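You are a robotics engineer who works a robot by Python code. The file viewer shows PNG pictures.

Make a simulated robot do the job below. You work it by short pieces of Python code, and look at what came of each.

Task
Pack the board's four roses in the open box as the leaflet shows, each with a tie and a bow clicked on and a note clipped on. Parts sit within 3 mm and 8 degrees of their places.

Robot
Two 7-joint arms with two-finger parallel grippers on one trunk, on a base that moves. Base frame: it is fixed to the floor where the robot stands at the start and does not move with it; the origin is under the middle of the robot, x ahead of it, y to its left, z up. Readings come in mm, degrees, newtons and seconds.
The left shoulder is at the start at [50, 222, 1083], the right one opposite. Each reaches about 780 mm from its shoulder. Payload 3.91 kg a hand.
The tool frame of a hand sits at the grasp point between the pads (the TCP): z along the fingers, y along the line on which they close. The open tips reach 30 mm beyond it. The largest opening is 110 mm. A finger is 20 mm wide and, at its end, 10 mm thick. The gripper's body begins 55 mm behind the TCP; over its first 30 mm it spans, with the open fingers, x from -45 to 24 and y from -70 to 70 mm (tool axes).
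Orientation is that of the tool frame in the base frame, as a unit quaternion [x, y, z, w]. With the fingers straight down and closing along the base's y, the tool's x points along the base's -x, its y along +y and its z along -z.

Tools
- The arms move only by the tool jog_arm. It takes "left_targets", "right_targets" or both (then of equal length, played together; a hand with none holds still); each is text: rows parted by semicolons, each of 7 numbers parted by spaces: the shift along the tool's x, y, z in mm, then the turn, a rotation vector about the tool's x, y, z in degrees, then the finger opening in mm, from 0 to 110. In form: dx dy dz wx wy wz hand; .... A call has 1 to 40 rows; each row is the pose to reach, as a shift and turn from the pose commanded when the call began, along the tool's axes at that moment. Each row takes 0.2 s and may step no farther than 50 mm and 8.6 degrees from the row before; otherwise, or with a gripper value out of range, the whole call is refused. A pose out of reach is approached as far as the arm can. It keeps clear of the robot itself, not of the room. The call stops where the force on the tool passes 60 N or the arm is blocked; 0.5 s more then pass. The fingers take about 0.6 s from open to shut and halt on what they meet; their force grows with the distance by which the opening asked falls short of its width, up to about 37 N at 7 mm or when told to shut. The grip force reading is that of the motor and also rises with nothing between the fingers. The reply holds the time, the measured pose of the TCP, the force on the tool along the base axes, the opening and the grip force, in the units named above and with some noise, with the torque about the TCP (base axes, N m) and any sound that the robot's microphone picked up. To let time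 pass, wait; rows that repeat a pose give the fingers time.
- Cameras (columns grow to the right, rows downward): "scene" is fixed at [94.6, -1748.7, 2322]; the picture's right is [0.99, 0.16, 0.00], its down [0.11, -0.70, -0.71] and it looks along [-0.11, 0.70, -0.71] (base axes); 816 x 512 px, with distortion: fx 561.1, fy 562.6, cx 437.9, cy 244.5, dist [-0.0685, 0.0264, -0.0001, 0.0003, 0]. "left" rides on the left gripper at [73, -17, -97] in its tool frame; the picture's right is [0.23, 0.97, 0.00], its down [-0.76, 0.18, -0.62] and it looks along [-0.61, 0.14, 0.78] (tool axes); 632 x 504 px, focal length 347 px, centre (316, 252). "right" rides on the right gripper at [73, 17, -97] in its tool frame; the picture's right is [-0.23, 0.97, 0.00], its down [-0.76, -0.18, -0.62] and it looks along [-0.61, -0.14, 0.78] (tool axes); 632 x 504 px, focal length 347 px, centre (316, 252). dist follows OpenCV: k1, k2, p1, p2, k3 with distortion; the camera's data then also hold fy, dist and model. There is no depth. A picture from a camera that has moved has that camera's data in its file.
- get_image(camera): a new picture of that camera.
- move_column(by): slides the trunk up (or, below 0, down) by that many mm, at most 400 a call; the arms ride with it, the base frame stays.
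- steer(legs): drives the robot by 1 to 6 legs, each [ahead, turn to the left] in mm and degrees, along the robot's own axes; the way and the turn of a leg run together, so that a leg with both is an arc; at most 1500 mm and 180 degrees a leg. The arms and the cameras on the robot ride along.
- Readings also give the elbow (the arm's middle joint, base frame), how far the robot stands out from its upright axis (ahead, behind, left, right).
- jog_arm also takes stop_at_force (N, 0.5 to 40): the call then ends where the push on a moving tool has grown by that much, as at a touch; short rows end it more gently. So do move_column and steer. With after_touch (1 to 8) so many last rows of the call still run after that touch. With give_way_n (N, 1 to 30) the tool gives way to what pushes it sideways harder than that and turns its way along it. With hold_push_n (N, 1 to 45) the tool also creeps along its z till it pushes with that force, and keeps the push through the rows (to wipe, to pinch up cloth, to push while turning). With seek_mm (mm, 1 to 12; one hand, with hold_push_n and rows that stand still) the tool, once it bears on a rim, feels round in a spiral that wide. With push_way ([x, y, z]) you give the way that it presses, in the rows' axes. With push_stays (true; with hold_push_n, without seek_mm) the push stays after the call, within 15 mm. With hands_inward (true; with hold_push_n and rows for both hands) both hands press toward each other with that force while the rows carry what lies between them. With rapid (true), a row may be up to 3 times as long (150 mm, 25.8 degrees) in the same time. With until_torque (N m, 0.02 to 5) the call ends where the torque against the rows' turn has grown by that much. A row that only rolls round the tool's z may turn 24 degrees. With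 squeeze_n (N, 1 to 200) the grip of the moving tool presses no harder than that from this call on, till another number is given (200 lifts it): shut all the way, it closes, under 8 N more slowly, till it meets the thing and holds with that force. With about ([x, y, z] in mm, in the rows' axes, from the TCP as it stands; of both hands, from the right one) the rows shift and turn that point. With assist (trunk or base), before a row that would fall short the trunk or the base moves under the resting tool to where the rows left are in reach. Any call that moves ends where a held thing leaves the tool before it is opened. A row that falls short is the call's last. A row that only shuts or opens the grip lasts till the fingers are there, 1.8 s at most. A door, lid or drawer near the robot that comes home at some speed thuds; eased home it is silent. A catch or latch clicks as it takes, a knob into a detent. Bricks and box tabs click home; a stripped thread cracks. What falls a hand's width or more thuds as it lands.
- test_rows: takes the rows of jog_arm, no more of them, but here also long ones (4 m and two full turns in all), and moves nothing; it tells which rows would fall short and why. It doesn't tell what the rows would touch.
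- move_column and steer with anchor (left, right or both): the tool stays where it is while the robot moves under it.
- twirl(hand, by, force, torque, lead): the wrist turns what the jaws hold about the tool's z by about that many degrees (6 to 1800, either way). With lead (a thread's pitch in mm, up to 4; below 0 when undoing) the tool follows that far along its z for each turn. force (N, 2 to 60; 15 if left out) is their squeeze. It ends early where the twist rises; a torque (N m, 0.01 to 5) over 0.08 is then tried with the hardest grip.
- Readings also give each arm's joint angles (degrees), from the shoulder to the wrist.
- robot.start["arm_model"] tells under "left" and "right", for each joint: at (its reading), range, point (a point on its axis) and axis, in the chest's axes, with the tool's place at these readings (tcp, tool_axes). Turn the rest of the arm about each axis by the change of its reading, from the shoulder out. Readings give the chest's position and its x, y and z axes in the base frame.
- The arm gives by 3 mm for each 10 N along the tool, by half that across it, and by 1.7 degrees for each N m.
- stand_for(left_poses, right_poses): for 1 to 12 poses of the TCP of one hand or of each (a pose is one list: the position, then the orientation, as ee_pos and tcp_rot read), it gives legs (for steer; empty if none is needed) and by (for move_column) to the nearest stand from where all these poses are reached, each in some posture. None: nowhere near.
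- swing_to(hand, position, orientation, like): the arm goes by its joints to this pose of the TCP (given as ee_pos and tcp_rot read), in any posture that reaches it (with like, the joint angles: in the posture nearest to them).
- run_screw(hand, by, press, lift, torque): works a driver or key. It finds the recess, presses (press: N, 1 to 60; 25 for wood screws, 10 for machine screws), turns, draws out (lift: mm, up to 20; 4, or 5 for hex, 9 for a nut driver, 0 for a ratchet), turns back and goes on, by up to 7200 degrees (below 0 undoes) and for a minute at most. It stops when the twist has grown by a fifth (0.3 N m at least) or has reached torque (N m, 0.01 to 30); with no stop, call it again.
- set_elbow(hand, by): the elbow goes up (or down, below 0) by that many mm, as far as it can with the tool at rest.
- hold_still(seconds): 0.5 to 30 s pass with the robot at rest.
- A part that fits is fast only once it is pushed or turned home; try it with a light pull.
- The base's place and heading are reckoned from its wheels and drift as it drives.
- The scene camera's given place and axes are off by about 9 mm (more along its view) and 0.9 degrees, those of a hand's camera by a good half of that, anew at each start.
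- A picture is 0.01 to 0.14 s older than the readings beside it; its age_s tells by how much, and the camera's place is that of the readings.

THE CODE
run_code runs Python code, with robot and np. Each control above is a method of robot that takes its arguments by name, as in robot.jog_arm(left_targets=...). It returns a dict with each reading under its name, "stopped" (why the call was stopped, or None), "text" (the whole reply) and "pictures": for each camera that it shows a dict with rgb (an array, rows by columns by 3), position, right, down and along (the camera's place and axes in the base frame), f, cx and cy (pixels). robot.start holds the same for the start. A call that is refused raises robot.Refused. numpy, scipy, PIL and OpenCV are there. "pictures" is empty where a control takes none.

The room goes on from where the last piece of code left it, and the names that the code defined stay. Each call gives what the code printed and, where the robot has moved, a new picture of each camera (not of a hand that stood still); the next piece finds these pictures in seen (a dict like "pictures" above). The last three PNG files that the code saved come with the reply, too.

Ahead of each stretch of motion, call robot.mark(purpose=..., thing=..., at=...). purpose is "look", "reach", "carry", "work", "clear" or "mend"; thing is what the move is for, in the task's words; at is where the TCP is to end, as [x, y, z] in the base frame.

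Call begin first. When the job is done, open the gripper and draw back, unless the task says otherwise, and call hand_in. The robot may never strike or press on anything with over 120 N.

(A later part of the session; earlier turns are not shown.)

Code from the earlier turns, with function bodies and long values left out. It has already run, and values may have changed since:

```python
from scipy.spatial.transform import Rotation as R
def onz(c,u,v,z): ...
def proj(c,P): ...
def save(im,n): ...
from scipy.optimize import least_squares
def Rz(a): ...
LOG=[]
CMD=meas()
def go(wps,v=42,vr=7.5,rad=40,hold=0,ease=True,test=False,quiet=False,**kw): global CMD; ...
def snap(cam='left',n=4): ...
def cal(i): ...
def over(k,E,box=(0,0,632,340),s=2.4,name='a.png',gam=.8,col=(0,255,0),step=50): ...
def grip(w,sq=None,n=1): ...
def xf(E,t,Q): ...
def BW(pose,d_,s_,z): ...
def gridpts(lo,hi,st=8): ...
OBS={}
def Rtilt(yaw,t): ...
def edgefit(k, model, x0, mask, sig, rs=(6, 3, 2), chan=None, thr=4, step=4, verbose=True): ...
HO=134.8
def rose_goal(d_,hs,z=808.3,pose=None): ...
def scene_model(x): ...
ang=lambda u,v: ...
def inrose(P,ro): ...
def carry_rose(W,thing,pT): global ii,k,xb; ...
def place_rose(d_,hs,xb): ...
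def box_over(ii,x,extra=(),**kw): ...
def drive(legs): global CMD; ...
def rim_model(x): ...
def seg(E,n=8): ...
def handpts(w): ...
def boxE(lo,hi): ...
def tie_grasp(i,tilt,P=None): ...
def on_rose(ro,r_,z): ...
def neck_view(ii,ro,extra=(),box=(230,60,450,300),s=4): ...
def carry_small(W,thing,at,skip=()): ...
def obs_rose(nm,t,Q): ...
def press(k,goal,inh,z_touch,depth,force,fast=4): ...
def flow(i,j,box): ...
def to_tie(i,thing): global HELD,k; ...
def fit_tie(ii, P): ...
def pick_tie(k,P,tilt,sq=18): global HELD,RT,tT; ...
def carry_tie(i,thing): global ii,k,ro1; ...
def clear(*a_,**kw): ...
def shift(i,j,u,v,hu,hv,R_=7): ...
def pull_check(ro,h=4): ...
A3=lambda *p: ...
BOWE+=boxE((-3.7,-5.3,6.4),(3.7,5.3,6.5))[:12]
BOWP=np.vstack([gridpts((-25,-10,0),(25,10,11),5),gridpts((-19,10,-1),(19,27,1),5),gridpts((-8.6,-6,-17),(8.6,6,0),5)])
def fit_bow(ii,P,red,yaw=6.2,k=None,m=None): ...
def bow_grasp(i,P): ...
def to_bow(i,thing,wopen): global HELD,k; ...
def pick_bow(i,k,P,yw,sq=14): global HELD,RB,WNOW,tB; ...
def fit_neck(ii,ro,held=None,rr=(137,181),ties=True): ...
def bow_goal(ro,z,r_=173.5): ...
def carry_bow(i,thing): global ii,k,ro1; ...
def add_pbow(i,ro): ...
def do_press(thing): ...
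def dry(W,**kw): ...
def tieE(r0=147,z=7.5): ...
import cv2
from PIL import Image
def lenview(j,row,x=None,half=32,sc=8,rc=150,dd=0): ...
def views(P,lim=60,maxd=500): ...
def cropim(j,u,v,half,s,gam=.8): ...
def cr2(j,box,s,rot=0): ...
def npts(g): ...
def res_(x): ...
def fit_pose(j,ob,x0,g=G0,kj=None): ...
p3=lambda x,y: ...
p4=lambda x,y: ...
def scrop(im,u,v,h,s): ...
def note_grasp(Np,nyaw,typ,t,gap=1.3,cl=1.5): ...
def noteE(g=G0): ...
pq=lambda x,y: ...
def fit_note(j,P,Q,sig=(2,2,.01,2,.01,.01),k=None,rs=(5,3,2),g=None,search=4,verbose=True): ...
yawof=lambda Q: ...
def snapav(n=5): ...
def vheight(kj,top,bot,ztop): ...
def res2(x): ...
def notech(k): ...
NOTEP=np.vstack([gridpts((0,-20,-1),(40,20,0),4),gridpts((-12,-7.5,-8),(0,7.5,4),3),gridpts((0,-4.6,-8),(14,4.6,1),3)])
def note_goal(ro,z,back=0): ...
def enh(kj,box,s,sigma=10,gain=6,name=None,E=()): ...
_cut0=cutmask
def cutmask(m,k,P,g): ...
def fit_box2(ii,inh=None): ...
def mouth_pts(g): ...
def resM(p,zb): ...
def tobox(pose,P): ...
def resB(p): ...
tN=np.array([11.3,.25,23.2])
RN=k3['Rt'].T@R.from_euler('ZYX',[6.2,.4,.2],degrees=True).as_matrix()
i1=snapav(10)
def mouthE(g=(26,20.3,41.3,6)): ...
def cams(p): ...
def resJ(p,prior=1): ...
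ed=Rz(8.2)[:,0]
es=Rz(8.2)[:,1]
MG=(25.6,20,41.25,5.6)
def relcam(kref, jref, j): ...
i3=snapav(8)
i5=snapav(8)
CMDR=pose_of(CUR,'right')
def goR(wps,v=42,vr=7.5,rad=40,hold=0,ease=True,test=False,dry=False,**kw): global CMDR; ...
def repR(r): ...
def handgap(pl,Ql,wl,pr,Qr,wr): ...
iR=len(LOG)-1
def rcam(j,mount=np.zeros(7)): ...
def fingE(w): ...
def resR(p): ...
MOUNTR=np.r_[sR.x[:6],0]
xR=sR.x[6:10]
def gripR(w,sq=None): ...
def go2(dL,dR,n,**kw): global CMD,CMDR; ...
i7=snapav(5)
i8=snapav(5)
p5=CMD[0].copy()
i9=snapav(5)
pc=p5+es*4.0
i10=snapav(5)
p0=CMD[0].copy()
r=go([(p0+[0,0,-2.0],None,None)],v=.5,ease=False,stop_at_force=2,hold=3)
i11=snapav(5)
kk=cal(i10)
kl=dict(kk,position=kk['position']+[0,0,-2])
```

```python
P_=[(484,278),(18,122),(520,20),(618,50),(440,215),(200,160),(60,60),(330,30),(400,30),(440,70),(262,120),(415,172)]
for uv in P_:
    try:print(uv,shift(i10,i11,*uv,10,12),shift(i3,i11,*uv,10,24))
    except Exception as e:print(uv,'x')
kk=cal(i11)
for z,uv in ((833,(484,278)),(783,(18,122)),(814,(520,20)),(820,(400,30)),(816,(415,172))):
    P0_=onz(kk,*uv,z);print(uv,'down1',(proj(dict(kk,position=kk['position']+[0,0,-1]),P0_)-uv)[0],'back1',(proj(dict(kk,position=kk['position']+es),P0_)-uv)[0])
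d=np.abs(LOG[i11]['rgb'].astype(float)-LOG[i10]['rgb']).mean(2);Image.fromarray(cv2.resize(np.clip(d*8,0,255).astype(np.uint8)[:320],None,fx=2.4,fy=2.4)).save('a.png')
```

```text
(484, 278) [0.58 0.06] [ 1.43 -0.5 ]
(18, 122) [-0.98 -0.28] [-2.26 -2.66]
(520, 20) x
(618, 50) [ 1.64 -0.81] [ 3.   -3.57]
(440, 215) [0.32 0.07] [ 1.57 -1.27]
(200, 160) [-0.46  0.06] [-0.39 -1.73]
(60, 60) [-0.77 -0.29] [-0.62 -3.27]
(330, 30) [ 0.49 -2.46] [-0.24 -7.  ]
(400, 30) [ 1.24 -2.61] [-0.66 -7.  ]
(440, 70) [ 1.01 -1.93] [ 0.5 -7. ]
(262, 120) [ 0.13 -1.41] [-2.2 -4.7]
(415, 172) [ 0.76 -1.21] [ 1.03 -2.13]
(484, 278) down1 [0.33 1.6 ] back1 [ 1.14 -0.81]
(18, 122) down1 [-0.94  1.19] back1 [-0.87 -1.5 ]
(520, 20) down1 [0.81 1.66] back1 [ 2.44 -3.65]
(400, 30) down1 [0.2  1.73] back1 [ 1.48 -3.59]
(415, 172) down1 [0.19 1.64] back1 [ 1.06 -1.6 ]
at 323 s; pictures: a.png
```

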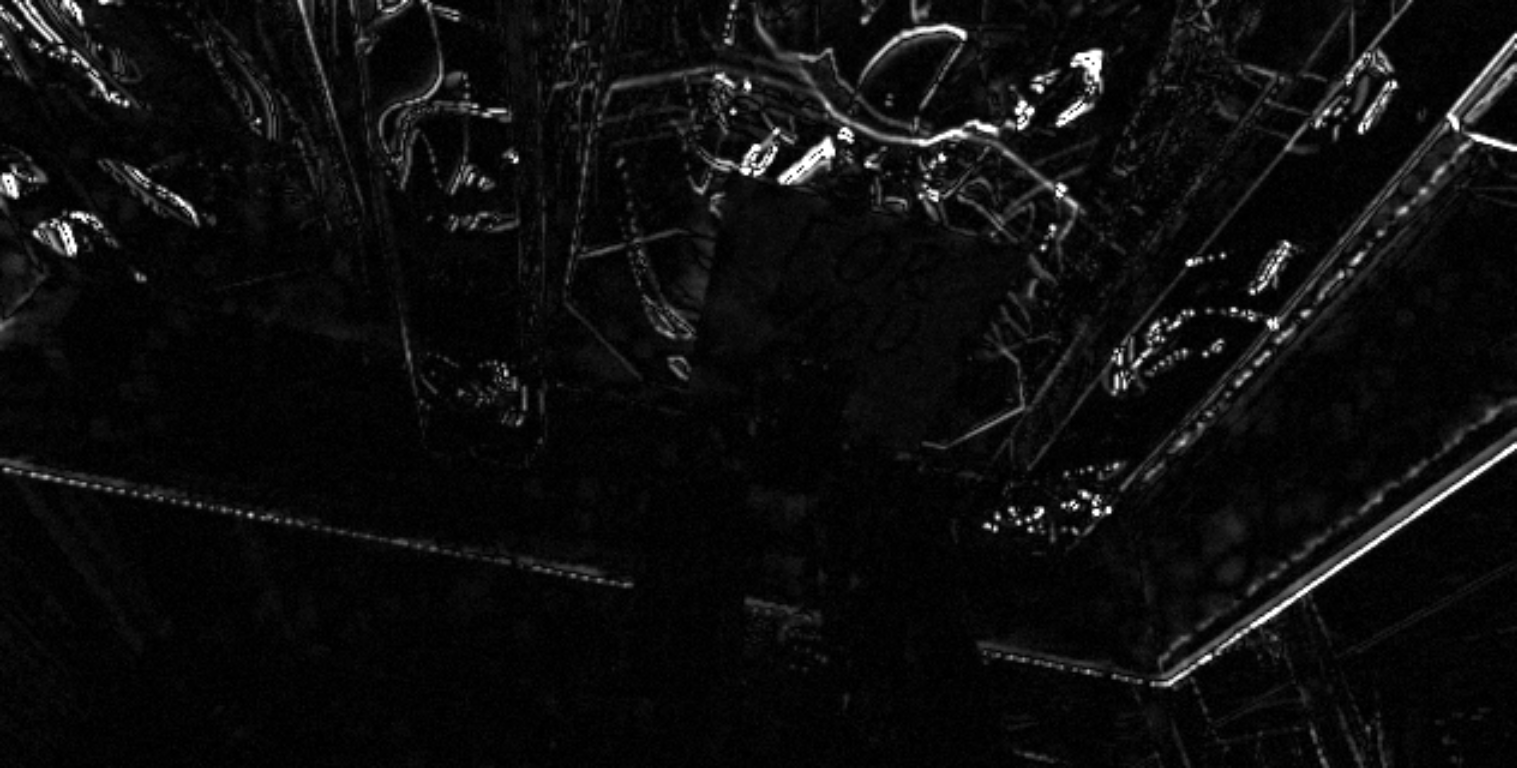

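```python
p0=CMD[0].copy();print(p0)
r=go([(p0-es*8.5,None,None)],v=1,ease=False,stop_at_force=8,hold=2);repR(r)
i12=snapav(5)
for uv in ((345,40),(410,45)):print(uv,shift(i8,i12,*uv,14,14))
```

```text
[ 611.55 -328.97  857.42]
t 325.2 stop stopped in row 10 (left hand): the force on the tool changed by as much as was asked; the commanded pose now lies on the row's line, as far along as the tool got | p [ 615.1 -334.8  857.6] yaw 97.7 z [-0.047, 0.339, -0.94] | F [-0.6, 0.2, 0.1] T [-0.02, -0.01, -0.01] w 15.0 g 23.7 | q [89.1, 16.5, -99.8, 82.6, -85.3, 99.5, 12.2] elb [625.0, -116.1, 1087.3] base [187.2, -208.3, -28.5]
    left joints allow a turn about the tool's z of: [180.0, -160.0] / stops so far: 1 / stopped in row 10 (left hand): the force on the tool changed by as much as was asked; the commanded pose now lies on the row's line, as far along as the tool got
    cmd [ 612.76 -337.38  857.42] meas-cmd [1.39 3.49 0.14] [0.32, 0.04, -0.15]
t 325.2 stop stopped in row 10 (left hand): the force on the tool changed by as much as was asked; the commanded pose now lies on the row's line, as far along as the tool got | R p [657.7, -638.1, 834.3] F [1.4, 0.1, 0.2] w 23.5 g 10.7 q [85.3, 11.2, -98.4, 42.6, -96.8, 79.7, -93.0] elb [367.2, -596.8, 1067.1] | L p [615.1, -334.8, 857.6] F [-0.6, 0.2, 0.1] []
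snap 107
(345, 40) [-1.38 -0.19]
(410, 45) [-1.1 -0.4]
at 325 s; pictures: scene, left
```

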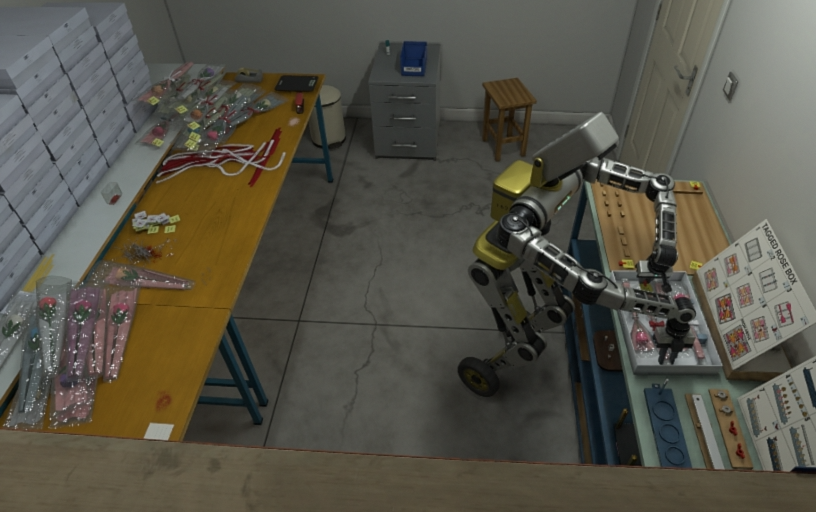

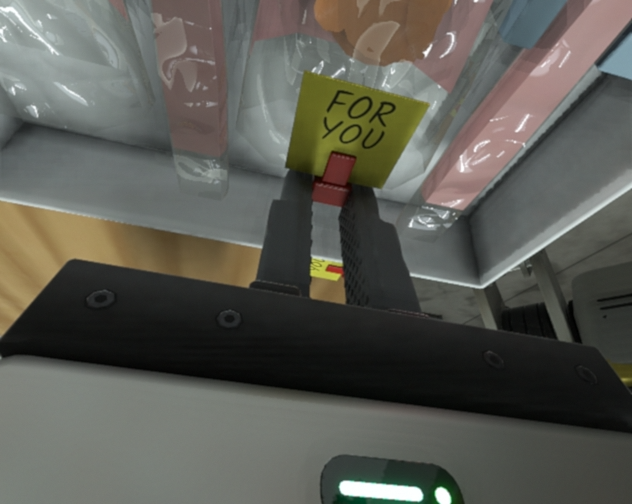

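```python
c=snap('right',8);jR=len(LOG)-1;kR=rcam(jR,MOUNTR);kL=cal(i12)
a=enh(kL,(200,80,540,300),4,sigma=12,gain=6);save(a,'a.png')
a=over(kR,[],box=(100,170,420,350),s=4.5,step=10,gam=.9,name='b.png')
for uv in ((484,278),(18,122),(618,50),(200,160),(415,172),(330,30)):print(uv,shift(i3,i12,*uv,10,12,12))
print(CMD[0],CMDR[0])
```

```text
snap 108
(484, 278) [-2.78  2.84]
Traceback (most recent call last):
  File "code158", line 4, in <module>
    for uv in ((484,278),(18,122),(618,50),(200,160),(415,172),(330,30)):print(uv,shift(i3,i12,*uv,10,12,12))
                                                                                  ~~~~~^^^^^^^^^^^^^^^^^^^^^
  File "code83", line 5, in shift
    res=cv2.matchTemplate(B,A,cv2.TM_SQDIFF);py,px=np.unravel_index(res.argmin(),res.shape)
cv2.error: OpenCV(4.12.0) /io/opencv/modules/imgproc/src/templmatch.cpp:1179: error: (-215:Assertion failed) _img.size().height <= _templ.size().height && _img.size().width <= _templ.size().width in function 'matchTemplate'
at 325 s; pictures: a.png, b.png
```

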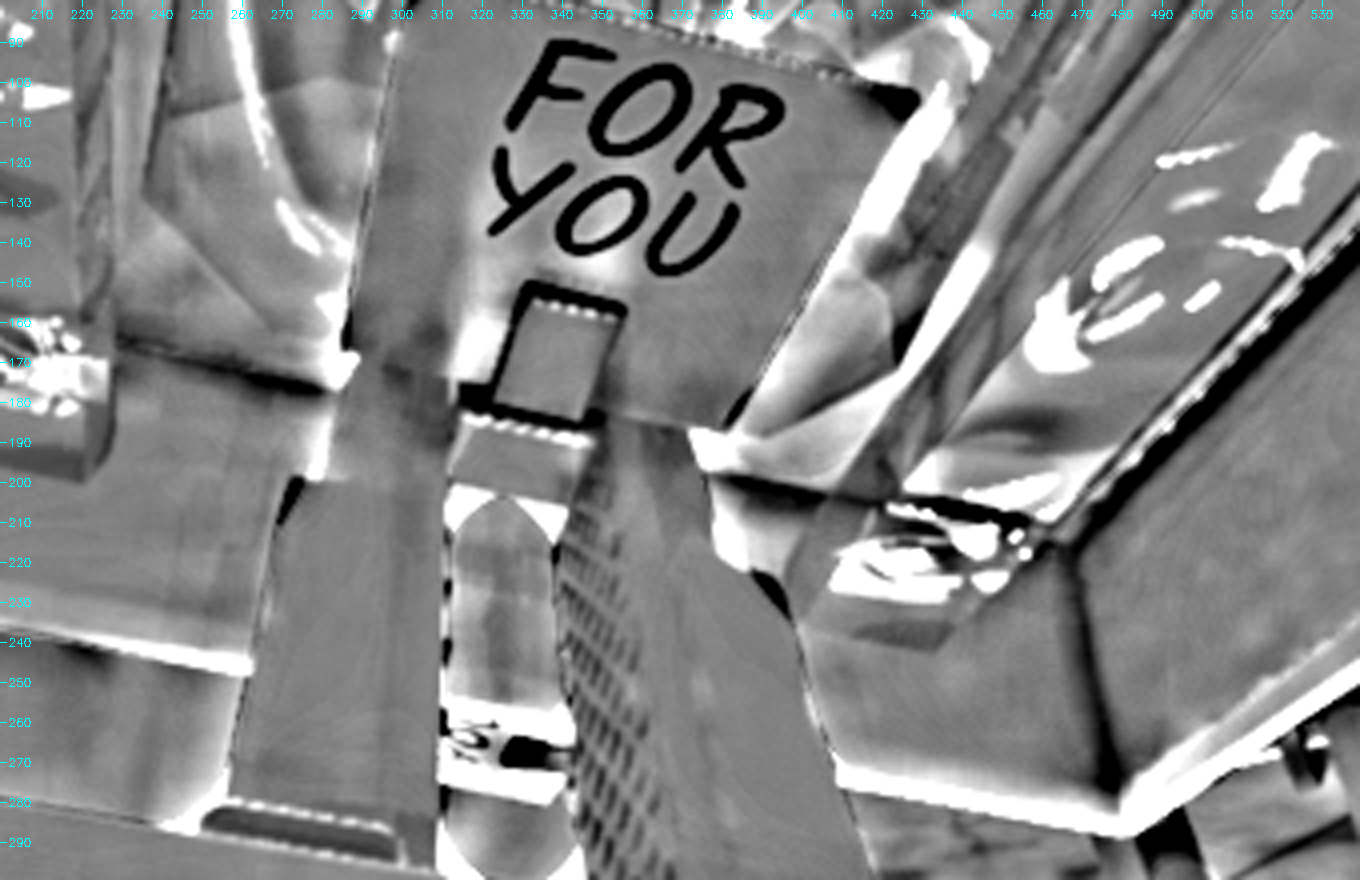

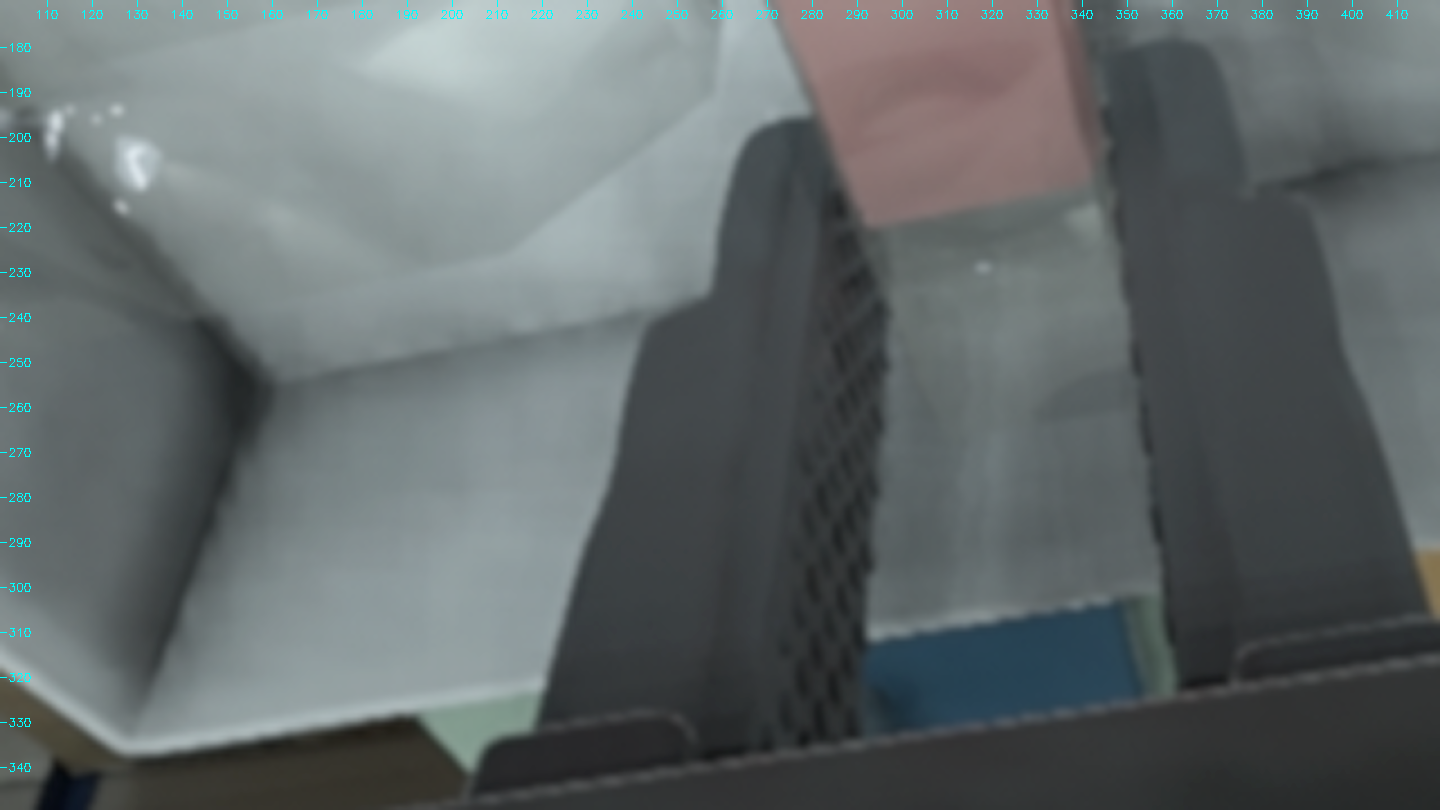

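```python
def fit_rim(kk,j,x0,mask=None):
    m=np.zeros(kk['rgb'].shape[:2],np.uint8);m[:]=1
    t=np.zeros_like(m);w=LOG[j]['w']
    for sg in(-1,1):m=_cut0(m,kk,(gridpts((-12,w/2-1,-55),(12,w/2+16,31),10)*[1,sg,1])@kk['Rt'].T+kk['tcp'],3)
    m=_cut0(m,kk,gridpts((-45,-72,-80),(26,72,-53),15)@kk['Rt'].T+kk['tcp'],4)
    def model(x):
        pose=x[:3];zr=833.5+x[3];zf=782.7+x[3];ex=Rz(pose[2])[:,0];ey=Rz(pose[2])[:,1];E=[]
        for sg in(1,-1):E+=[(BW(pose,sg*HO,-195,zr),BW(pose,sg*HO,195,zr),ex*sg),(BW(pose,-130,sg*199.3,zr),BW(pose,130,sg*199.3,zr),ey*sg),(BW(pose,-125,sg*195.8,zf),BW(pose,125,sg*195.8,zf),ey*sg)]
        return E
    return edgefit(kk,model,x0,m if mask is None else m*mask,np.array([2,2,.4,1.]),rs=(5,3,2),step=2.5,thr=2)
for j in (iR,101,jR):
    kk=rcam(j,MOUNTR);xx=fit_rim(kk,j,[663.5,-473,8.3,0]);print(j,'tip in box',tobox(xx,kk['tcp']+kk['Rt'][:,2]*30)-[0,0,xx[3]])
for j in (i1,i3,i5,i12):
    kk=cal(j);mm=cutmask(np.ones((504,632),np.uint8),kk,(NOTEP@RN.T+tN)@kk['Rt'].T+kk['tcp'],4);xx=fit_rim(kk,j,[663.5,-471,8.2,.5],mm);print(j,'note in box',tobox(xx,kk['tcp']+kk['Rt']@tN)-[0,0,xx[3]])
```

```text
edgefit [661.75, -475.46, 8.21, -2.59] n {3: 36, 4: 67, 5: 90} med px 0.28
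100 tip in box [ -28.27 -171.1   854.82]
edgefit [661.87, -477.6, 8.11, -2.1] n {3: 22, 4: 49, 5: 62} med px 0.23
101 tip in box [ -27.23 -172.04  805.57]
edgefit [665.53, -475.7, 8.06, -0.0] n {3: 25, 5: 54} med px 0.38
108 tip in box [ -30.53 -165.07  804.79]
edgefit [662.97, -469.31, 8.18, -0.54] n {1: 64, 2: 61, 3: 25} med px 0.19
94 note in box [-29.88 161.79 833.55]
edgefit [662.51, -468.63, 8.24, -0.25] n {1: 64, 2: 42, 3: 32} med px 0.14
96 note in box [-29.74 142.07 832.6 ]
edgefit [665.73, -470.69, 8.55, 0.41] n {1: 61, 2: 52, 3: 35} med px 0.38
98 note in box [-31.34 134.13 831.29]
edgefit [663.29, -469.57, 8.27, -0.3] n {1: 61, 2: 39, 3: 33} med px 0.13
107 note in box [-29.38 138.66 832.19]
at 325 s; pictures: none, as the robot has not moved
```

```python
def track(i,j,u,v,h,guess,R_=6):
    f=lambda n:cv2.GaussianBlur(np.float32(LOG[n]['rgb']),(0,0),.8)
    A=f(i)[v-h:v+h+1,u-h:u+h+1];gu,gv=int(round(u+guess[0])),int(round(v+guess[1]))
    B=cv2.copyMakeBorder(f(j),40,40,40,40,cv2.BORDER_REPLICATE)[gv+40-h-R_:gv+40+h+R_+1,gu+40-h-R_:gu+40+h+R_+1]
    res=-cv2.matchTemplate(B,A,cv2.TM_CCOEFF_NORMED);py,px=np.unravel_index(res.argmin(),res.shape);sub=lambda a_,b_,c_:.5*(a_-c_)/(a_-2*b_+c_+1e-9)
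    dx=sub(*res[py,px-1:px+2]) if 0<px<res.shape[1]-1 else 0;dy=sub(*res[py-1:py+2,px]) if 0<py<res.shape[0]-1 else 0
    return np.array([gu+px-R_+dx,gv+py-R_+dy]),-res.min()
def odo(i,j,pts,g0,camf=cal):
    ki=camf(i);kj=camf(j);P=[onz(ki,u,v,z) for u,v,z in pts];U=[]
    for (u,v,z),P_ in zip(pts,P):
        gs=proj(dict(ki,position=ki['position']+g0),P_)[0]-[u,v];U.append(track(i,j,u,v,8,gs))
    def f(x):
        A=R.from_rotvec(x[3:],degrees=True).as_matrix();kk=dict(ki,position=ki['tcp']+x[:3]+A@(ki['position']-ki['tcp']),right=A@ki['right'],down=A@ki['down'],along=A@ki['along'])
        return np.r_[((proj(kk,P)-[u[0] for u in U])/.3).ravel(),x[3:]/.15]
    s=least_squares(f,np.r_[g0,0,0,0],loss='soft_l1');print('q',[round(u[1],2) for u in U],'res',np.round(s.fun*.3,1));return Rz(8.2).T@s.x[:3],s.x[3:]
ptsL=[(472,290,833.5),(461,223,782.7),(24,137,782.7),(578,91,814.7),(506,69,814.7),(432,215,818),(165,165,818)]
print(odo(i5,i12,ptsL[:5],es*5));print(odo(i5,i3,ptsL[:5],es*9));print(odo(i5,i7,ptsL[:5],es*11))
camR=lambda j:rcam(j,MOUNTR)
print(odo(101,jR,[(116,328,833.5),(148,246,782.7),(251,152,816),(604,191,818),(216,199,830)],es*7,camR))
```

```text
q [np.float32(0.99), np.float32(0.98), np.float32(0.97), np.float32(0.83), np.float32(0.94)] res [-0.3 -0.7 -1.   0.7  0.1  0.3  0.9  0.3 -0.1 -0.8  0.2 -0.1  0.2]
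(array([0.38, 7.16, 0.31]), array([ 0.1 , -0.03,  0.08]))
q [np.float32(0.97), np.float32(0.95), np.float32(0.98), np.float32(0.97), np.float32(0.96)] res [-0.5 -0.6 -0.8  1.4  0.1  0.3  0.1  0.2  0.1 -0.9  0.4 -0.2 -0.1]
(array([-0.58, 10.5 ,  0.25]), array([ 0.2 , -0.11, -0.04]))
q [np.float32(0.97), np.float32(0.95), np.float32(0.98), np.float32(0.99), np.float32(0.95)] res [ 0.6 -1.1 -0.6  1.  -0.   0.1  0.1  0.4 -0.1 -0.4  0.5 -0.1  0.1]
(array([-0.47, 11.02, -0.  ]), array([ 0.23, -0.07,  0.04]))
q [np.float32(0.98), np.float32(1.0), np.float32(0.99), np.float32(1.0), np.float32(0.97)] res [-0.8  0.1  0.2 -0.  -0.2  2.   0.  -0.   1.1 -1.8 -0.2  0.1 -0.6]
(array([-0.17,  7.4 , -0.02]), array([-0.12,  0.03, -0.28]))
at 325 s; pictures: none, as the robot has not moved
```

```python
_=over(cal(2),[],box=(65,0,325,185),s=6,step=10,gam=.8)
```

```text
at 325 s; pictures: a.png
```

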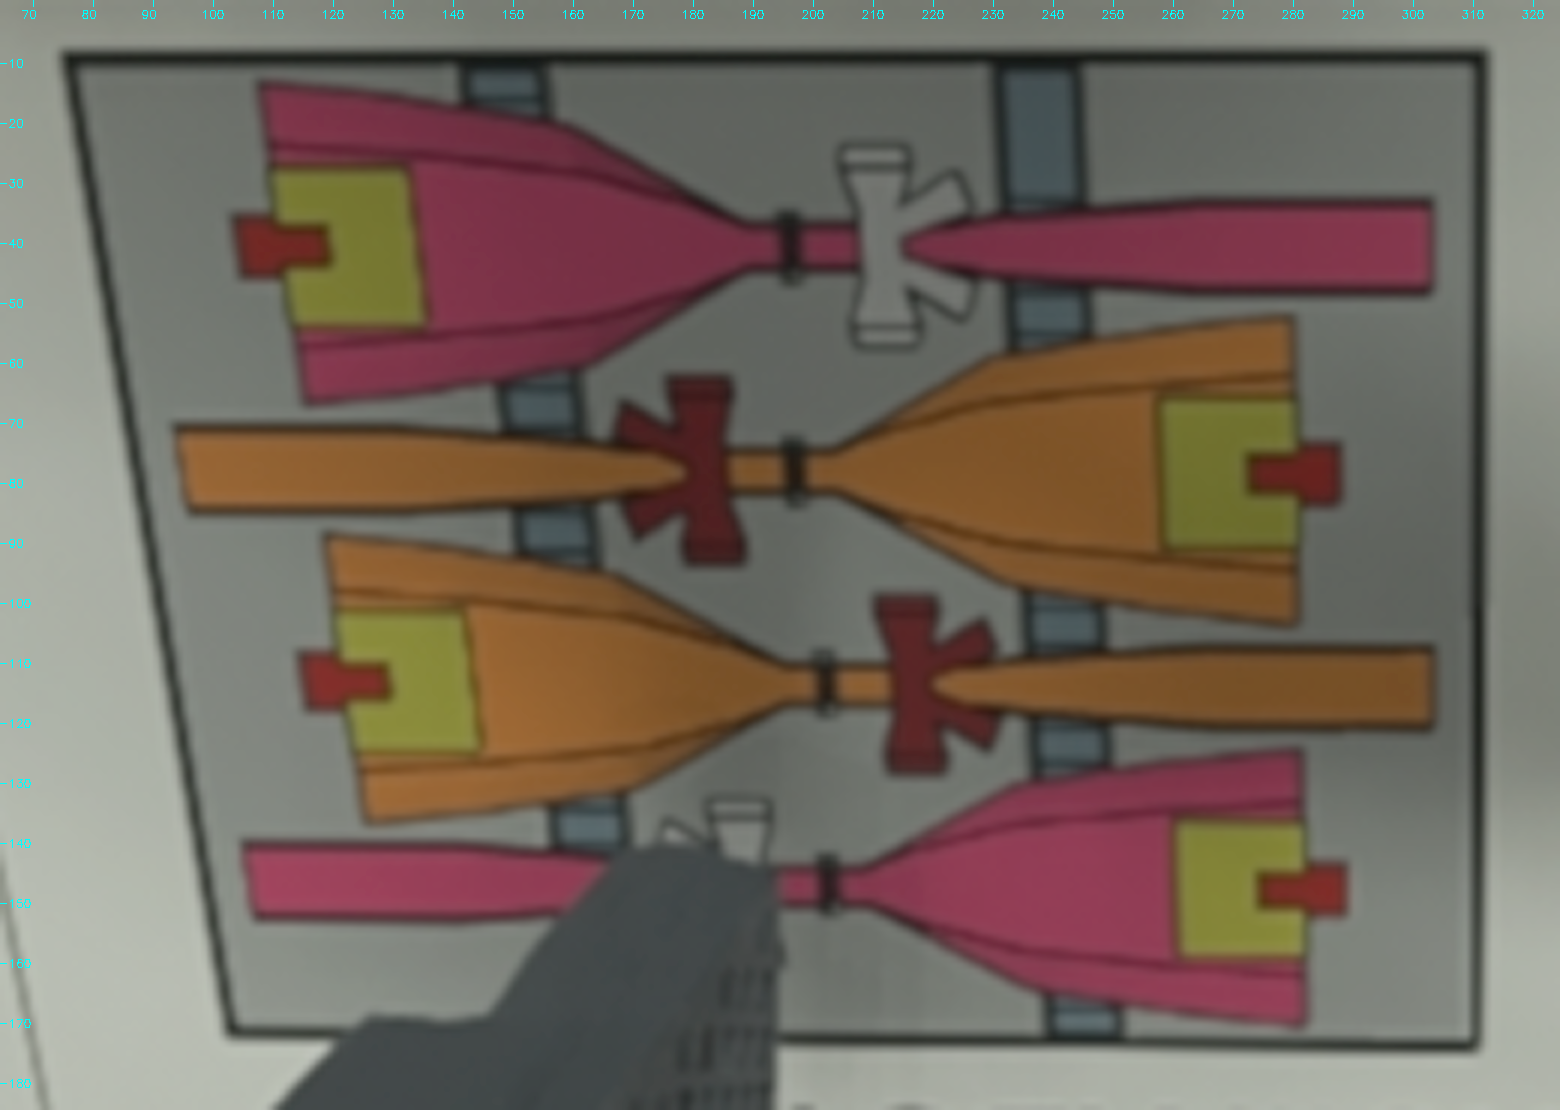

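```python
Hh=cv2.getPerspectiveTransform(np.float32([(75.8,8.7),(311.3,8.7),(310.3,174),(103,171.5)]),np.float32([(-197.7,133.5),(197.7,133.5),(197.7,-133.5),(-197.7,-133.5)]))
f=lambda *uv:cv2.perspectiveTransform(np.float32([uv]),Hh)[0].round(1).tolist()
print('tails',f((303.3,40.5),(94.8,77.7),(303.5,114.3),(106,146.3)))
print('mouths',f((107.6,13),(115.1,67),(280.2,52),(280.9,104),(118.4,88.3),(125.4,137),(281.6,124.3),(282.2,170.7)))
print('ties',f((196.2,40.7),(197,78),(202,113.3),(202.5,147)),'bows',f((211,40.5),(182.5,78),(216.5,113.5)))
print('racks',f((141.5,12),(155.5,12),(231,12),(244.5,12)))
```

```text
tails [[184.5, 87.30000305175781], [-184.3000030517578, 28.600000381469727], [184.89999389648438, -29.0], [-184.0, -87.4000015258789]]
mouths [[-144.60000610351562, 127.30000305175781], [-145.10000610351562, 45.79999923706055], [145.0, 69.9000015258789], [144.6999969482422, -12.300000190734863], [-144.6999969482422, 11.699999809265137], [-144.6999969482422, -70.5999984741211], [145.3000030517578, -46.20000076293945], [144.89999389648438, -128.10000610351562]]
ties [[1.7999999523162842, 86.5999984741211], [-2.0999999046325684, 29.0], [1.7999999523162842, -28.700000762939453], [-2.4000000953674316, -86.9000015258789]] bows [[27.299999237060547, 86.9000015258789], [-27.700000762939453, 28.899999618530273], [28.100000381469727, -28.799999237060547]]
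racks [[-86.69999694824219, 128.6999969482422], [-63.0, 128.8000030517578], [64.0999984741211, 128.8000030517578], [86.69999694824219, 128.8000030517578]]
at 325 s; pictures: none, as the robot has not moved
```

```python
kR=rcam(iR,MOUNTR);E=[]
for row in ((-87,-1),(29,-1)):E+=xf(mouthE(MG),BW(xR,row[0],-144.85,830.3+xR[3]),Rz(xR[2]+90))
t,Q=rose_goal(87,1,810.3+xR[3],xR[:3]);E+=xf([(A3(299.7,-9,8),A3(299.7,9,8)),(A3(329.3,-9,8.5),A3(329.3,9,8.5))],t,Q)
a=enh(kR,(40,20,330,180),5,sigma=12,gain=6,E=E);b=enh(kR,(330,0,620,160),5,sigma=12,gain=6,E=E);save(np.vstack([a,b]),'a.png')
```

```text
at 325 s; pictures: a.png
```

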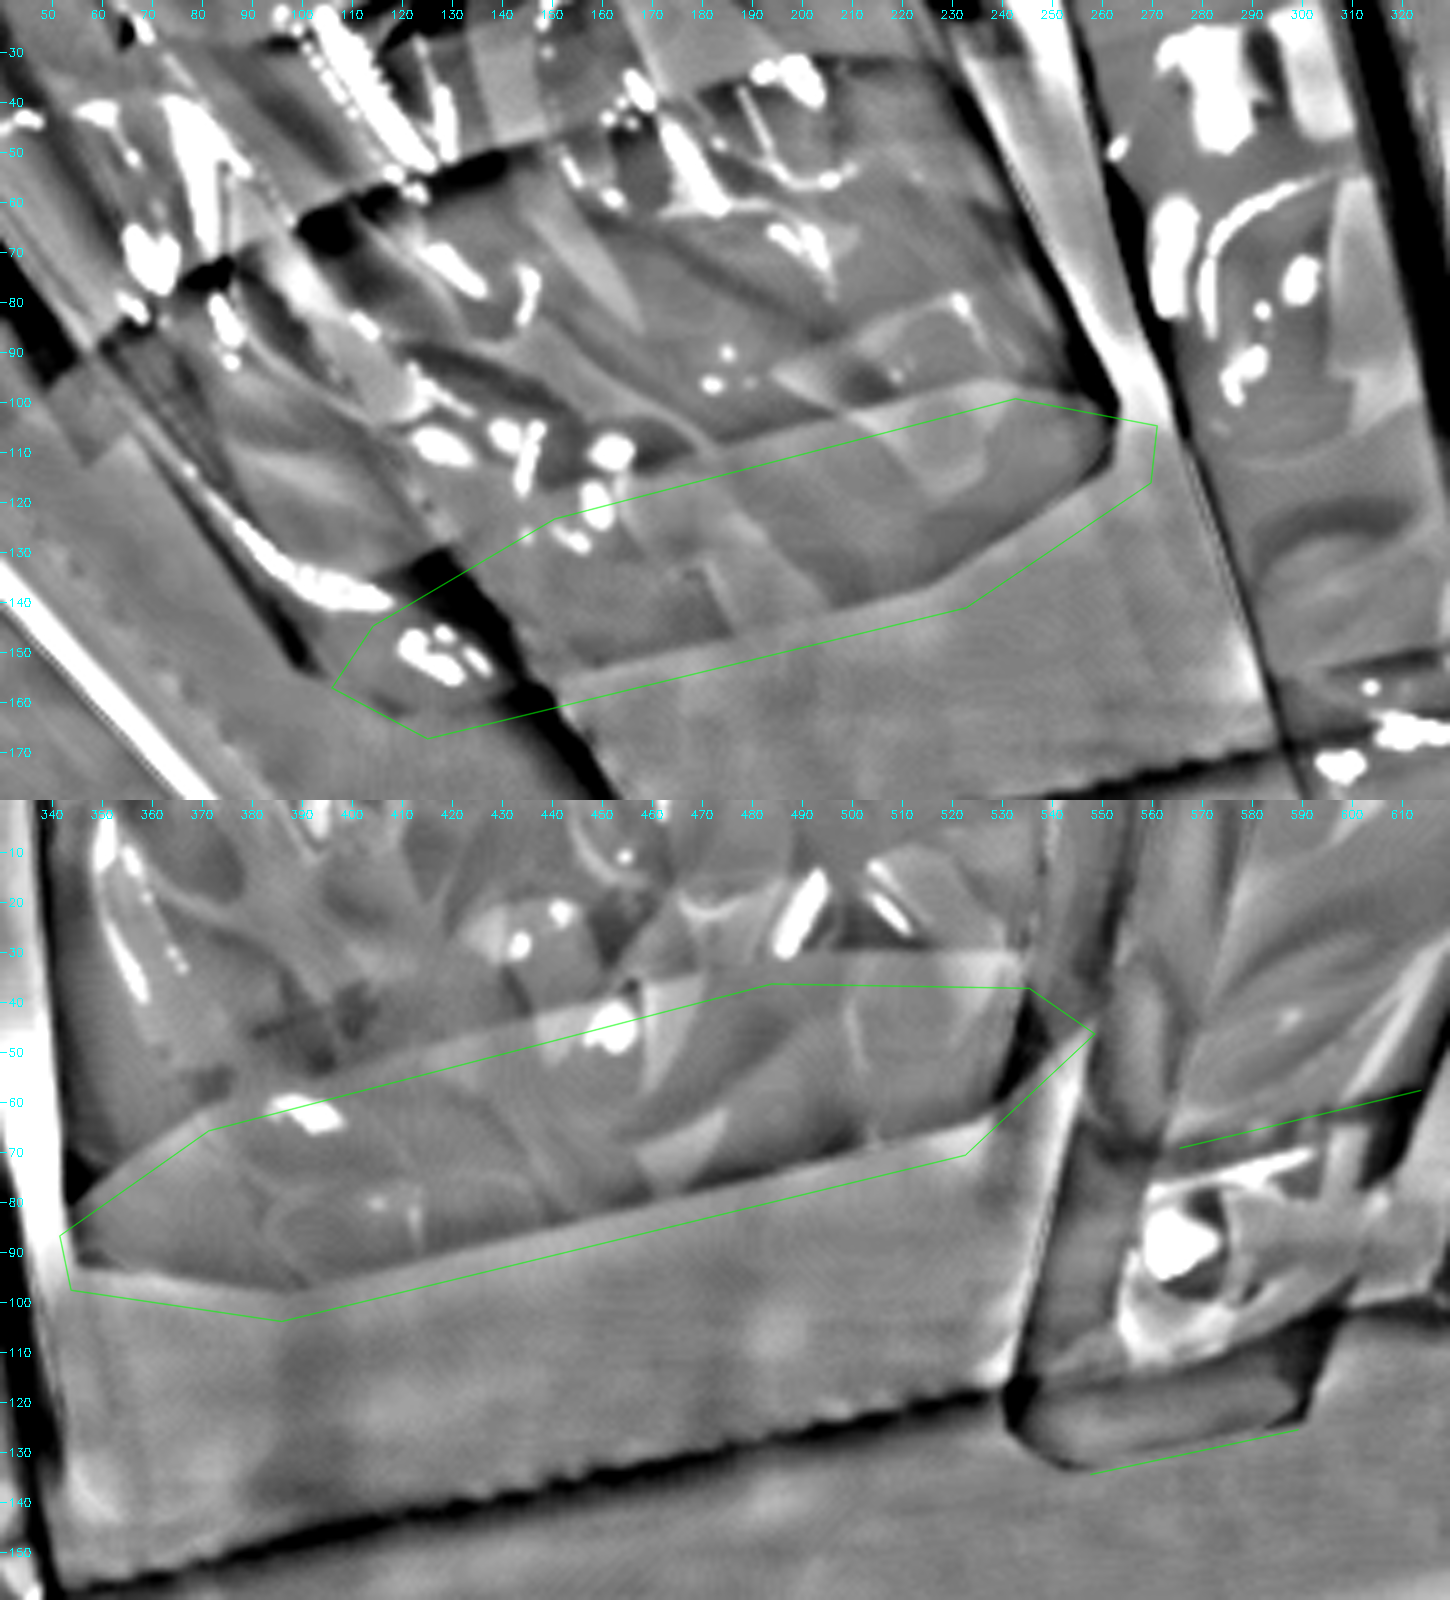

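```python
def fit_mouth_pts(kk,obs,guess,hs,zfix=None,verbose=True):
    # obs: {(side,name):uv}; side = sign of y in rose frame
    M=mouth_pts(MG);t,Q=guess
    def f(x):
        Qn=Rz(x[3])@Q;o=[]
        for (sg,nm),uv in obs.items():
            y,z=M[nm];o+=list((proj(kk,t+x[:3]+Qn@A3(0,sg*y,z-MG[1]))[0]-uv)/.6)
        return o+[x[3]/.4,x[2]/(zfix or 1.)]
    s=least_squares(f,np.zeros(4))
    if verbose:print('mouth fit',s.x,'max res px',np.abs(s.fun[:-2]).max()*.6)
    return t+s.x[:3],Rz(s.x[3])@Q
kL=cal(i12);Pn=kL['tcp']+kL['Rt']@tN;Qn=kL['Rt']@RN
mo=fit_mouth_pts(kL,{(1,'us'):(235.5,129),(-1,'us'):(424,172),(1,'t'):(268,162),(-1,'t'):(392,189.5),(1,'ls'):(241,109.5),(1,'b'):(282,99.5)},(Pn-[0,0,1],Rz(-81.8)),1)
print('mouth in note frame',Qn.T@(mo[0]-Pn),Rz(-81.8)[:,1])
```

```text
mouth fit [ 0.85  0.4  -0.34 -0.19] max res px 1.3421443149664756
mouth in note frame [-0.27  0.89 -1.35] [0.99 0.14 0.  ]
at 325 s; pictures: none, as the robot has not moved
```

```python
robot.mark(purpose='carry',thing='near orange rose with its note',at=(CMD[0]+es*4.4).tolist())
r=go2(es*4.35+ed*.9+[0,0,.15],es*4.5+ed*.4,4)
i13=snapav(5);print(odo(i5,i13,ptsL[:5],es*11))
for uv in ((345,40),(410,45)):print(uv,shift(i12,i13,*uv,14,14))
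```

```text
t 326.2 stop None | R p [656.7, -633.4, 833.4] F [0.7, -0.3, 0.0] w 23.5 g 10.9 q [85.4, 11.3, -98.4, 43.5, -96.9, 79.8, -92.1] elb [367.4, -602.1, 1066.2] | L p [615.1, -330.4, 858.8] F [-0.1, 0.1, 0.6] []
snap 109
q [np.float32(0.96), np.float32(0.95), np.float32(0.97), np.float32(0.91), np.float32(0.87)] res [ 0.2 -0.9 -2.4  1.6  0.   0.1  0.   0.3 -0.  -0.4  0.6 -0.2 -0. ]
(array([ 1.76, 11.12,  0.32]), array([ 0.28, -0.09, -0.02]))
(345, 40) [4.26 0.79]
(410, 45) [3.36 1.07]
at 326 s; pictures: scene, right, left
```

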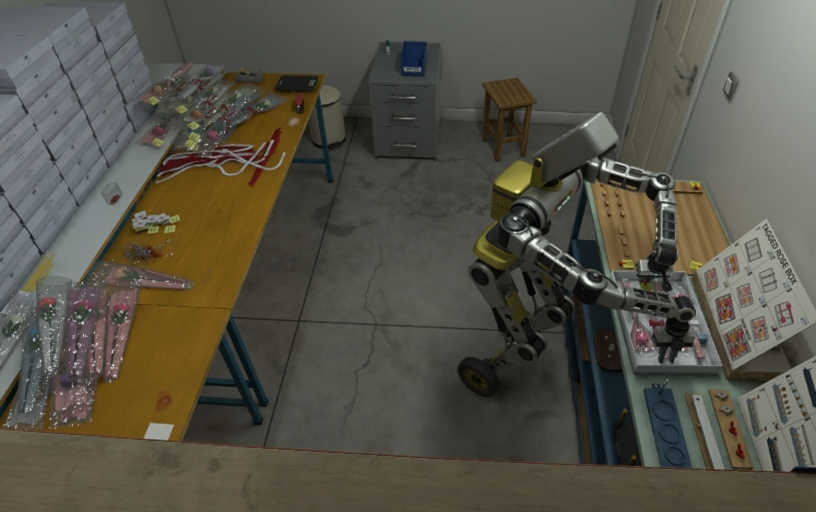

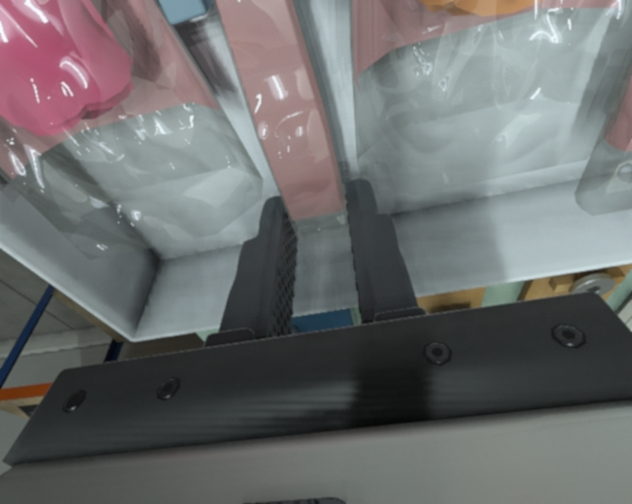

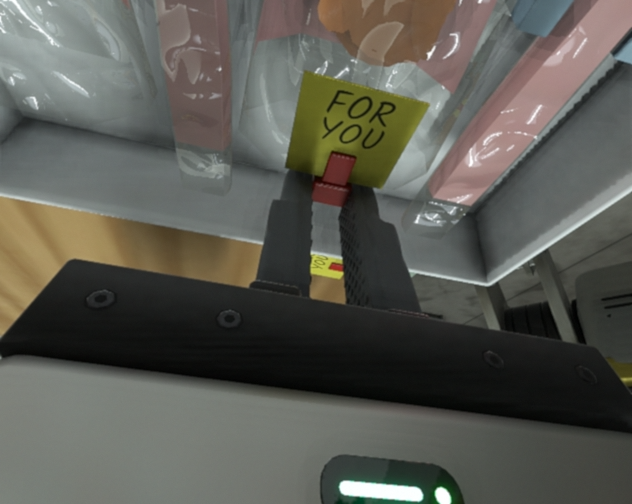

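```python
robot.mark(purpose='clear',thing='note and rose',at=(CMD[0]+[0,0,45]).tolist())
r=grip(25);HELD=None
i14=snapav(5)
r=gripR(33)
i15=snapav(5)
for uv in ((345,40),(410,45),(360,125),(335,170)):print(uv,shift(i13,i14,*uv,12,12),shift(i13,i15,*uv,12,12))
_=over(cal(i15),[],box=(220,20,470,240),s=4.5,step=20)
```

```text
t 327.6 stop None | p [ 615.2 -330.3  858.9] yaw 97.7 z [-0.047, 0.339, -0.94] | F [0.6, 0.2, 1.1] T [-0.01, 0.01, 0.0] w 25.0 g 0.1 | q [89.2, 17.4, -99.9, 83.4, -85.4, 99.4, 12.1] elb [626.9, -110.3, 1085.5] base [187.2, -208.3, -28.5]
    left joints allow a turn about the tool's z of: [180.0, -160.0] / stops so far: 1
snap 110
t 328.2 stop None | R p [656.7, -633.3, 833.4] F [0.4, 0.6, -0.5] w 33.1 g 0.1 q [85.4, 11.2, -98.4, 43.5, -96.9, 79.8, -92.1] elb [369.0, -600.1, 1067.4] | L p [615.2, -330.3, 858.9] F [1.3, 0.1, -0.5] []
snap 111
(345, 40) [0.87 0.69] [0.81 0.72]
(410, 45) [1.26 0.43] [1.14 0.46]
(360, 125) [-0.14 -0.05] [-0.15 -0.08]
(335, 170) [-0.34  0.72] [-0.35  0.54]
at 328 s; pictures: scene, right, left, a.png
```

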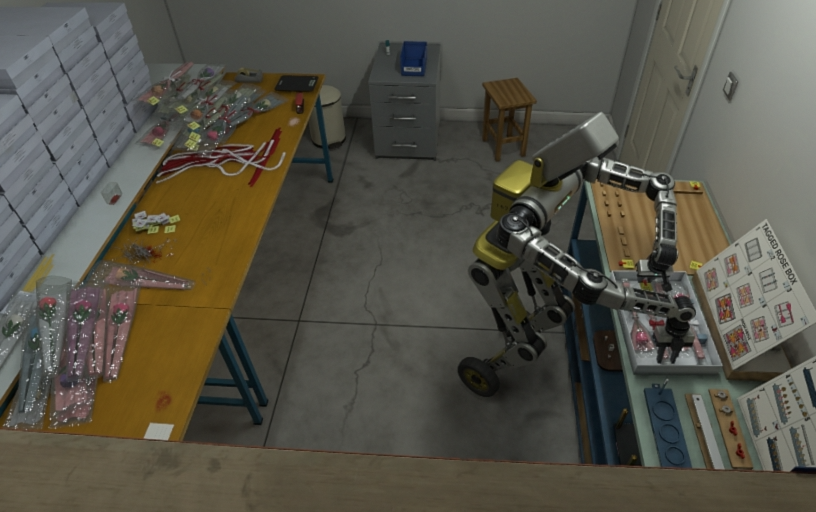

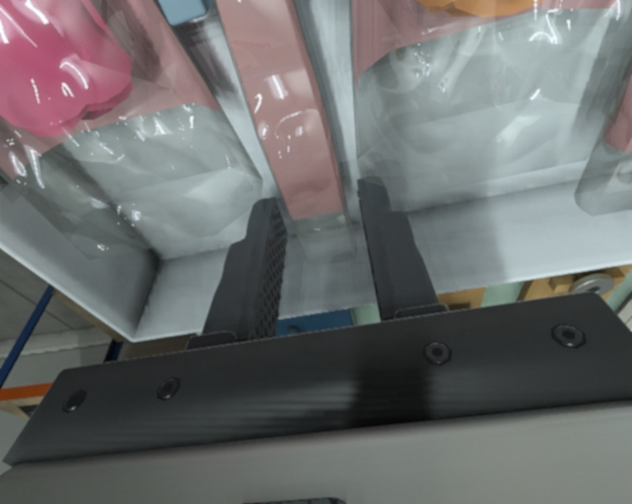

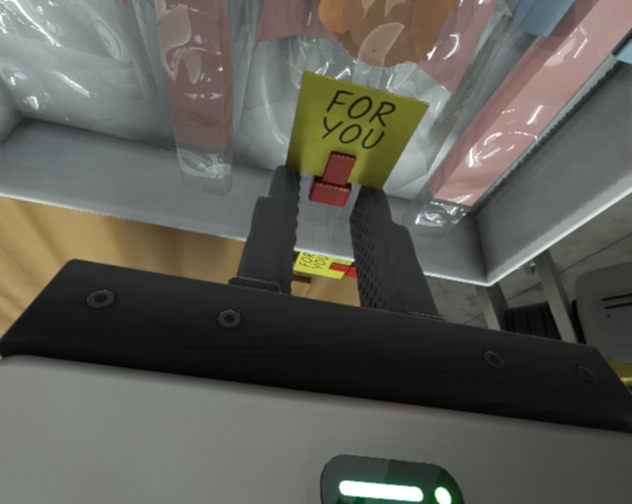

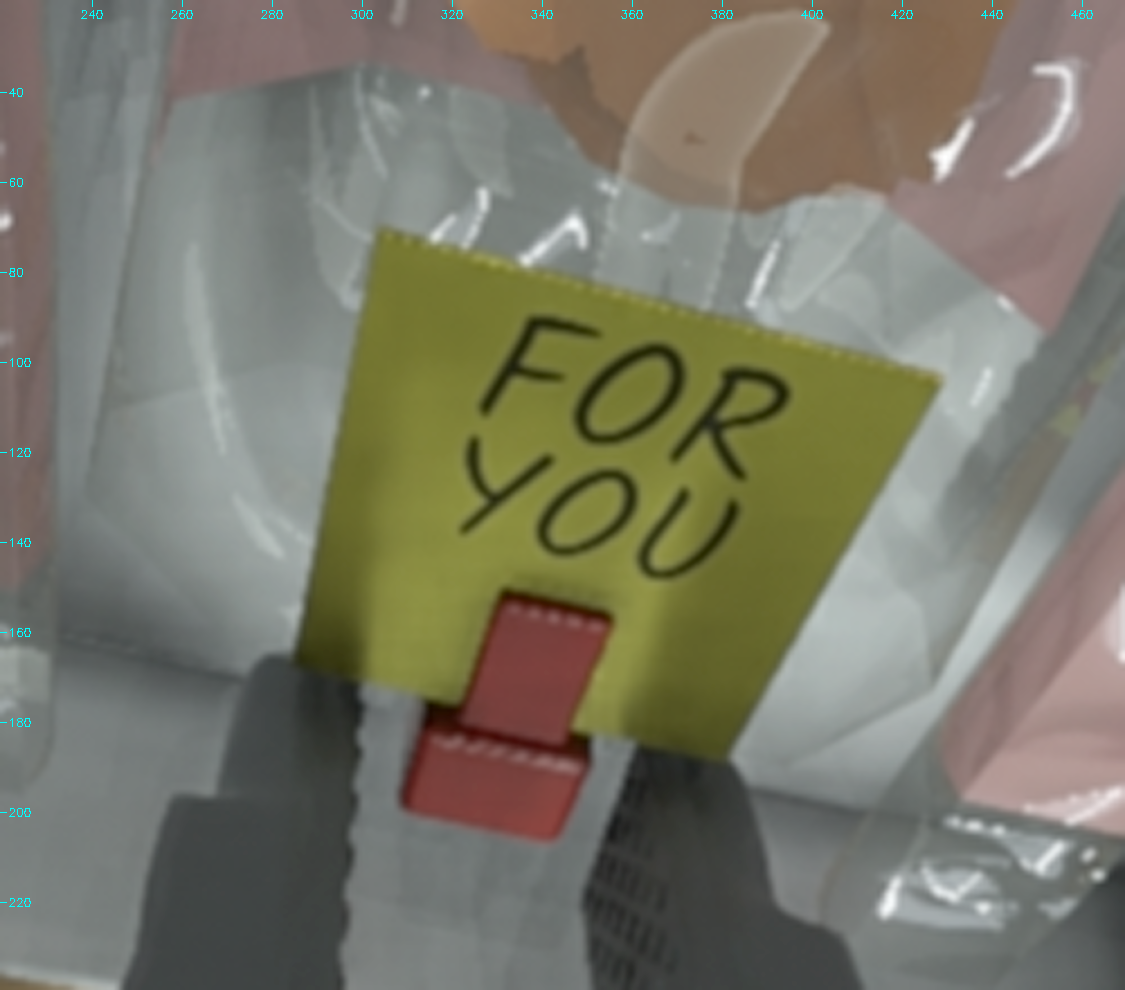

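```python
BP=np.array([663.9,-471.5,8.2])
def add_pnote(nm,row):
    t,Q=rose_goal(*row,810.3);OBS['pnote'+nm]=(np.array([*(t+Q[:,0]*14)[:2],831.]),Q,np.array([26.,20,6]))
add_pnote('A',(-29,1))
park=np.array([400,-570,1040.])
robot.mark(purpose='clear',thing='near orange rose',at=park.tolist())
r=goR([(CMDR[0]+[0,0,60],None,None),(CMDR[0]+[-60,0,130],None,45),(park,Rtilt(-70,0),60)],rad=50,test=True)
def bow_pose(row,tilt,z=821.8,ro=None):
    ro=rose_goal(*row,810.3) if ro is None else ro;Q=Rtilt(98.2,tilt);P_=ro[0]+ro[1][:,0]*171.5;return np.array([P_[0],P_[1],z])-Q@[-1.5,0,29],Q
pg,Qg=bow_pose((29,-1),18);pg=pg+es*2
W=[(CMD[0]+[0,0,40],None,28),(CMD[0]+[25,-35,55],Rtilt(98.2,-5),45),(pg+[0,0,30],Qg,58)]
clear(W,rad=30,skip=('table',))
robot.mark(purpose='reach',thing='red bow of the far orange rose',at=pg.tolist())
r=go(W,rad=30,test=True);ii=snapav(4);k=cal(ii)
x=fit_box2(ii)
def bowmaskpts(ro):
    p_,Q_=bow_goal(ro,820.5,171.5);return BOWP@Q_.T+p_
def fit_neck2(ii,row,x,ds=0):
    k=cal(ii);t,Q=rose_goal(*row,810.3+x[3],x[:3]);ro=(t+Q[:,0]*ds,Q);H_=(bowmaskpts(ro)-k['tcp'])@k['Rt'];return fit_neck(ii,ro,H_)
ro1=fit_neck2(ii,(29,-1),x,2);print(tobox(x,ro1[0]),tobox(x,ro1[0]+ro1[1][:,0]*171.5))
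_=neck_view(ii,ro1,xf(BOWE,*bow_goal(ro1,820.5+x[3],171.5)),box=(230,40,430,280),s=4.5)
```

```text
t 330.9 stop None | R p [399.1, -569.1, 1040.7] F [0.8, 0.4, 0.4] w 60.1 g 0.0 q [109.3, 56.5, -84.2, 117.7, -70.4, 104.3, -73.9] elb [165.8, -714.6, 1154.1] | L p [615.3, -330.3, 858.9] F [0.6, 0.0, -0.6] []
    cmd [ 400. -570. 1040.] meas-cmd [-0.9  0.9  0.7] [-0.57, -0.01, -0.37]
clearance {'hand-pnoteA': (0.9, 0.06), 'hand-placed4_0': (7.7, 0.06), 'hand-pbow1': (18.1, 1.0), 'hand-placed1_1': (19.3, 1.0), 'hand-placed4_1': (19.4, 1.0), 'hand-placed1_2': (23.2, 1.0), 'hand-plac
t 333.2 stop None | p [ 687.7 -432.6  879.5] yaw 98.3 z [0.046, -0.304, -0.952] | F [-0.6, -0.5, 0.5] T [0.0, 0.03, -0.01] w 57.8 g 0.0 | q [85.5, 21.4, -89.0, 77.1, -94.8, 70.5, 2.4] elb [630.9, -88.6, 1069.4] base [187.2, -208.3, -28.5]
    left joints allow a turn about the tool's z of: [170.0, -170.0] / stops so far: 1
    cmd [ 687.46 -431.7   879.85] meas-cmd [ 0.29 -0.34 -0.41] [0.07, -0.07, 0.06]
snap 112
edgefit [663.57, -471.61, 8.38, -0.9] n {0: 42, 1: 28, 3: 9, 10: 3, 11: 3, 13: 5, 14: 2, 16: 3, 17: 4, 19: 3, 20: 1, 21: 6} med px 0.24
edgefit [-0.5, 0.1, 0.07, -0.13] n {0: 15, 1: 14, 2: 6, 3: 9} med px 0.15
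[  29.78 -143.    809.4 ] [ 29.46  28.5  809.4 ]
at 333 s; pictures: scene, right, left, a.png
```

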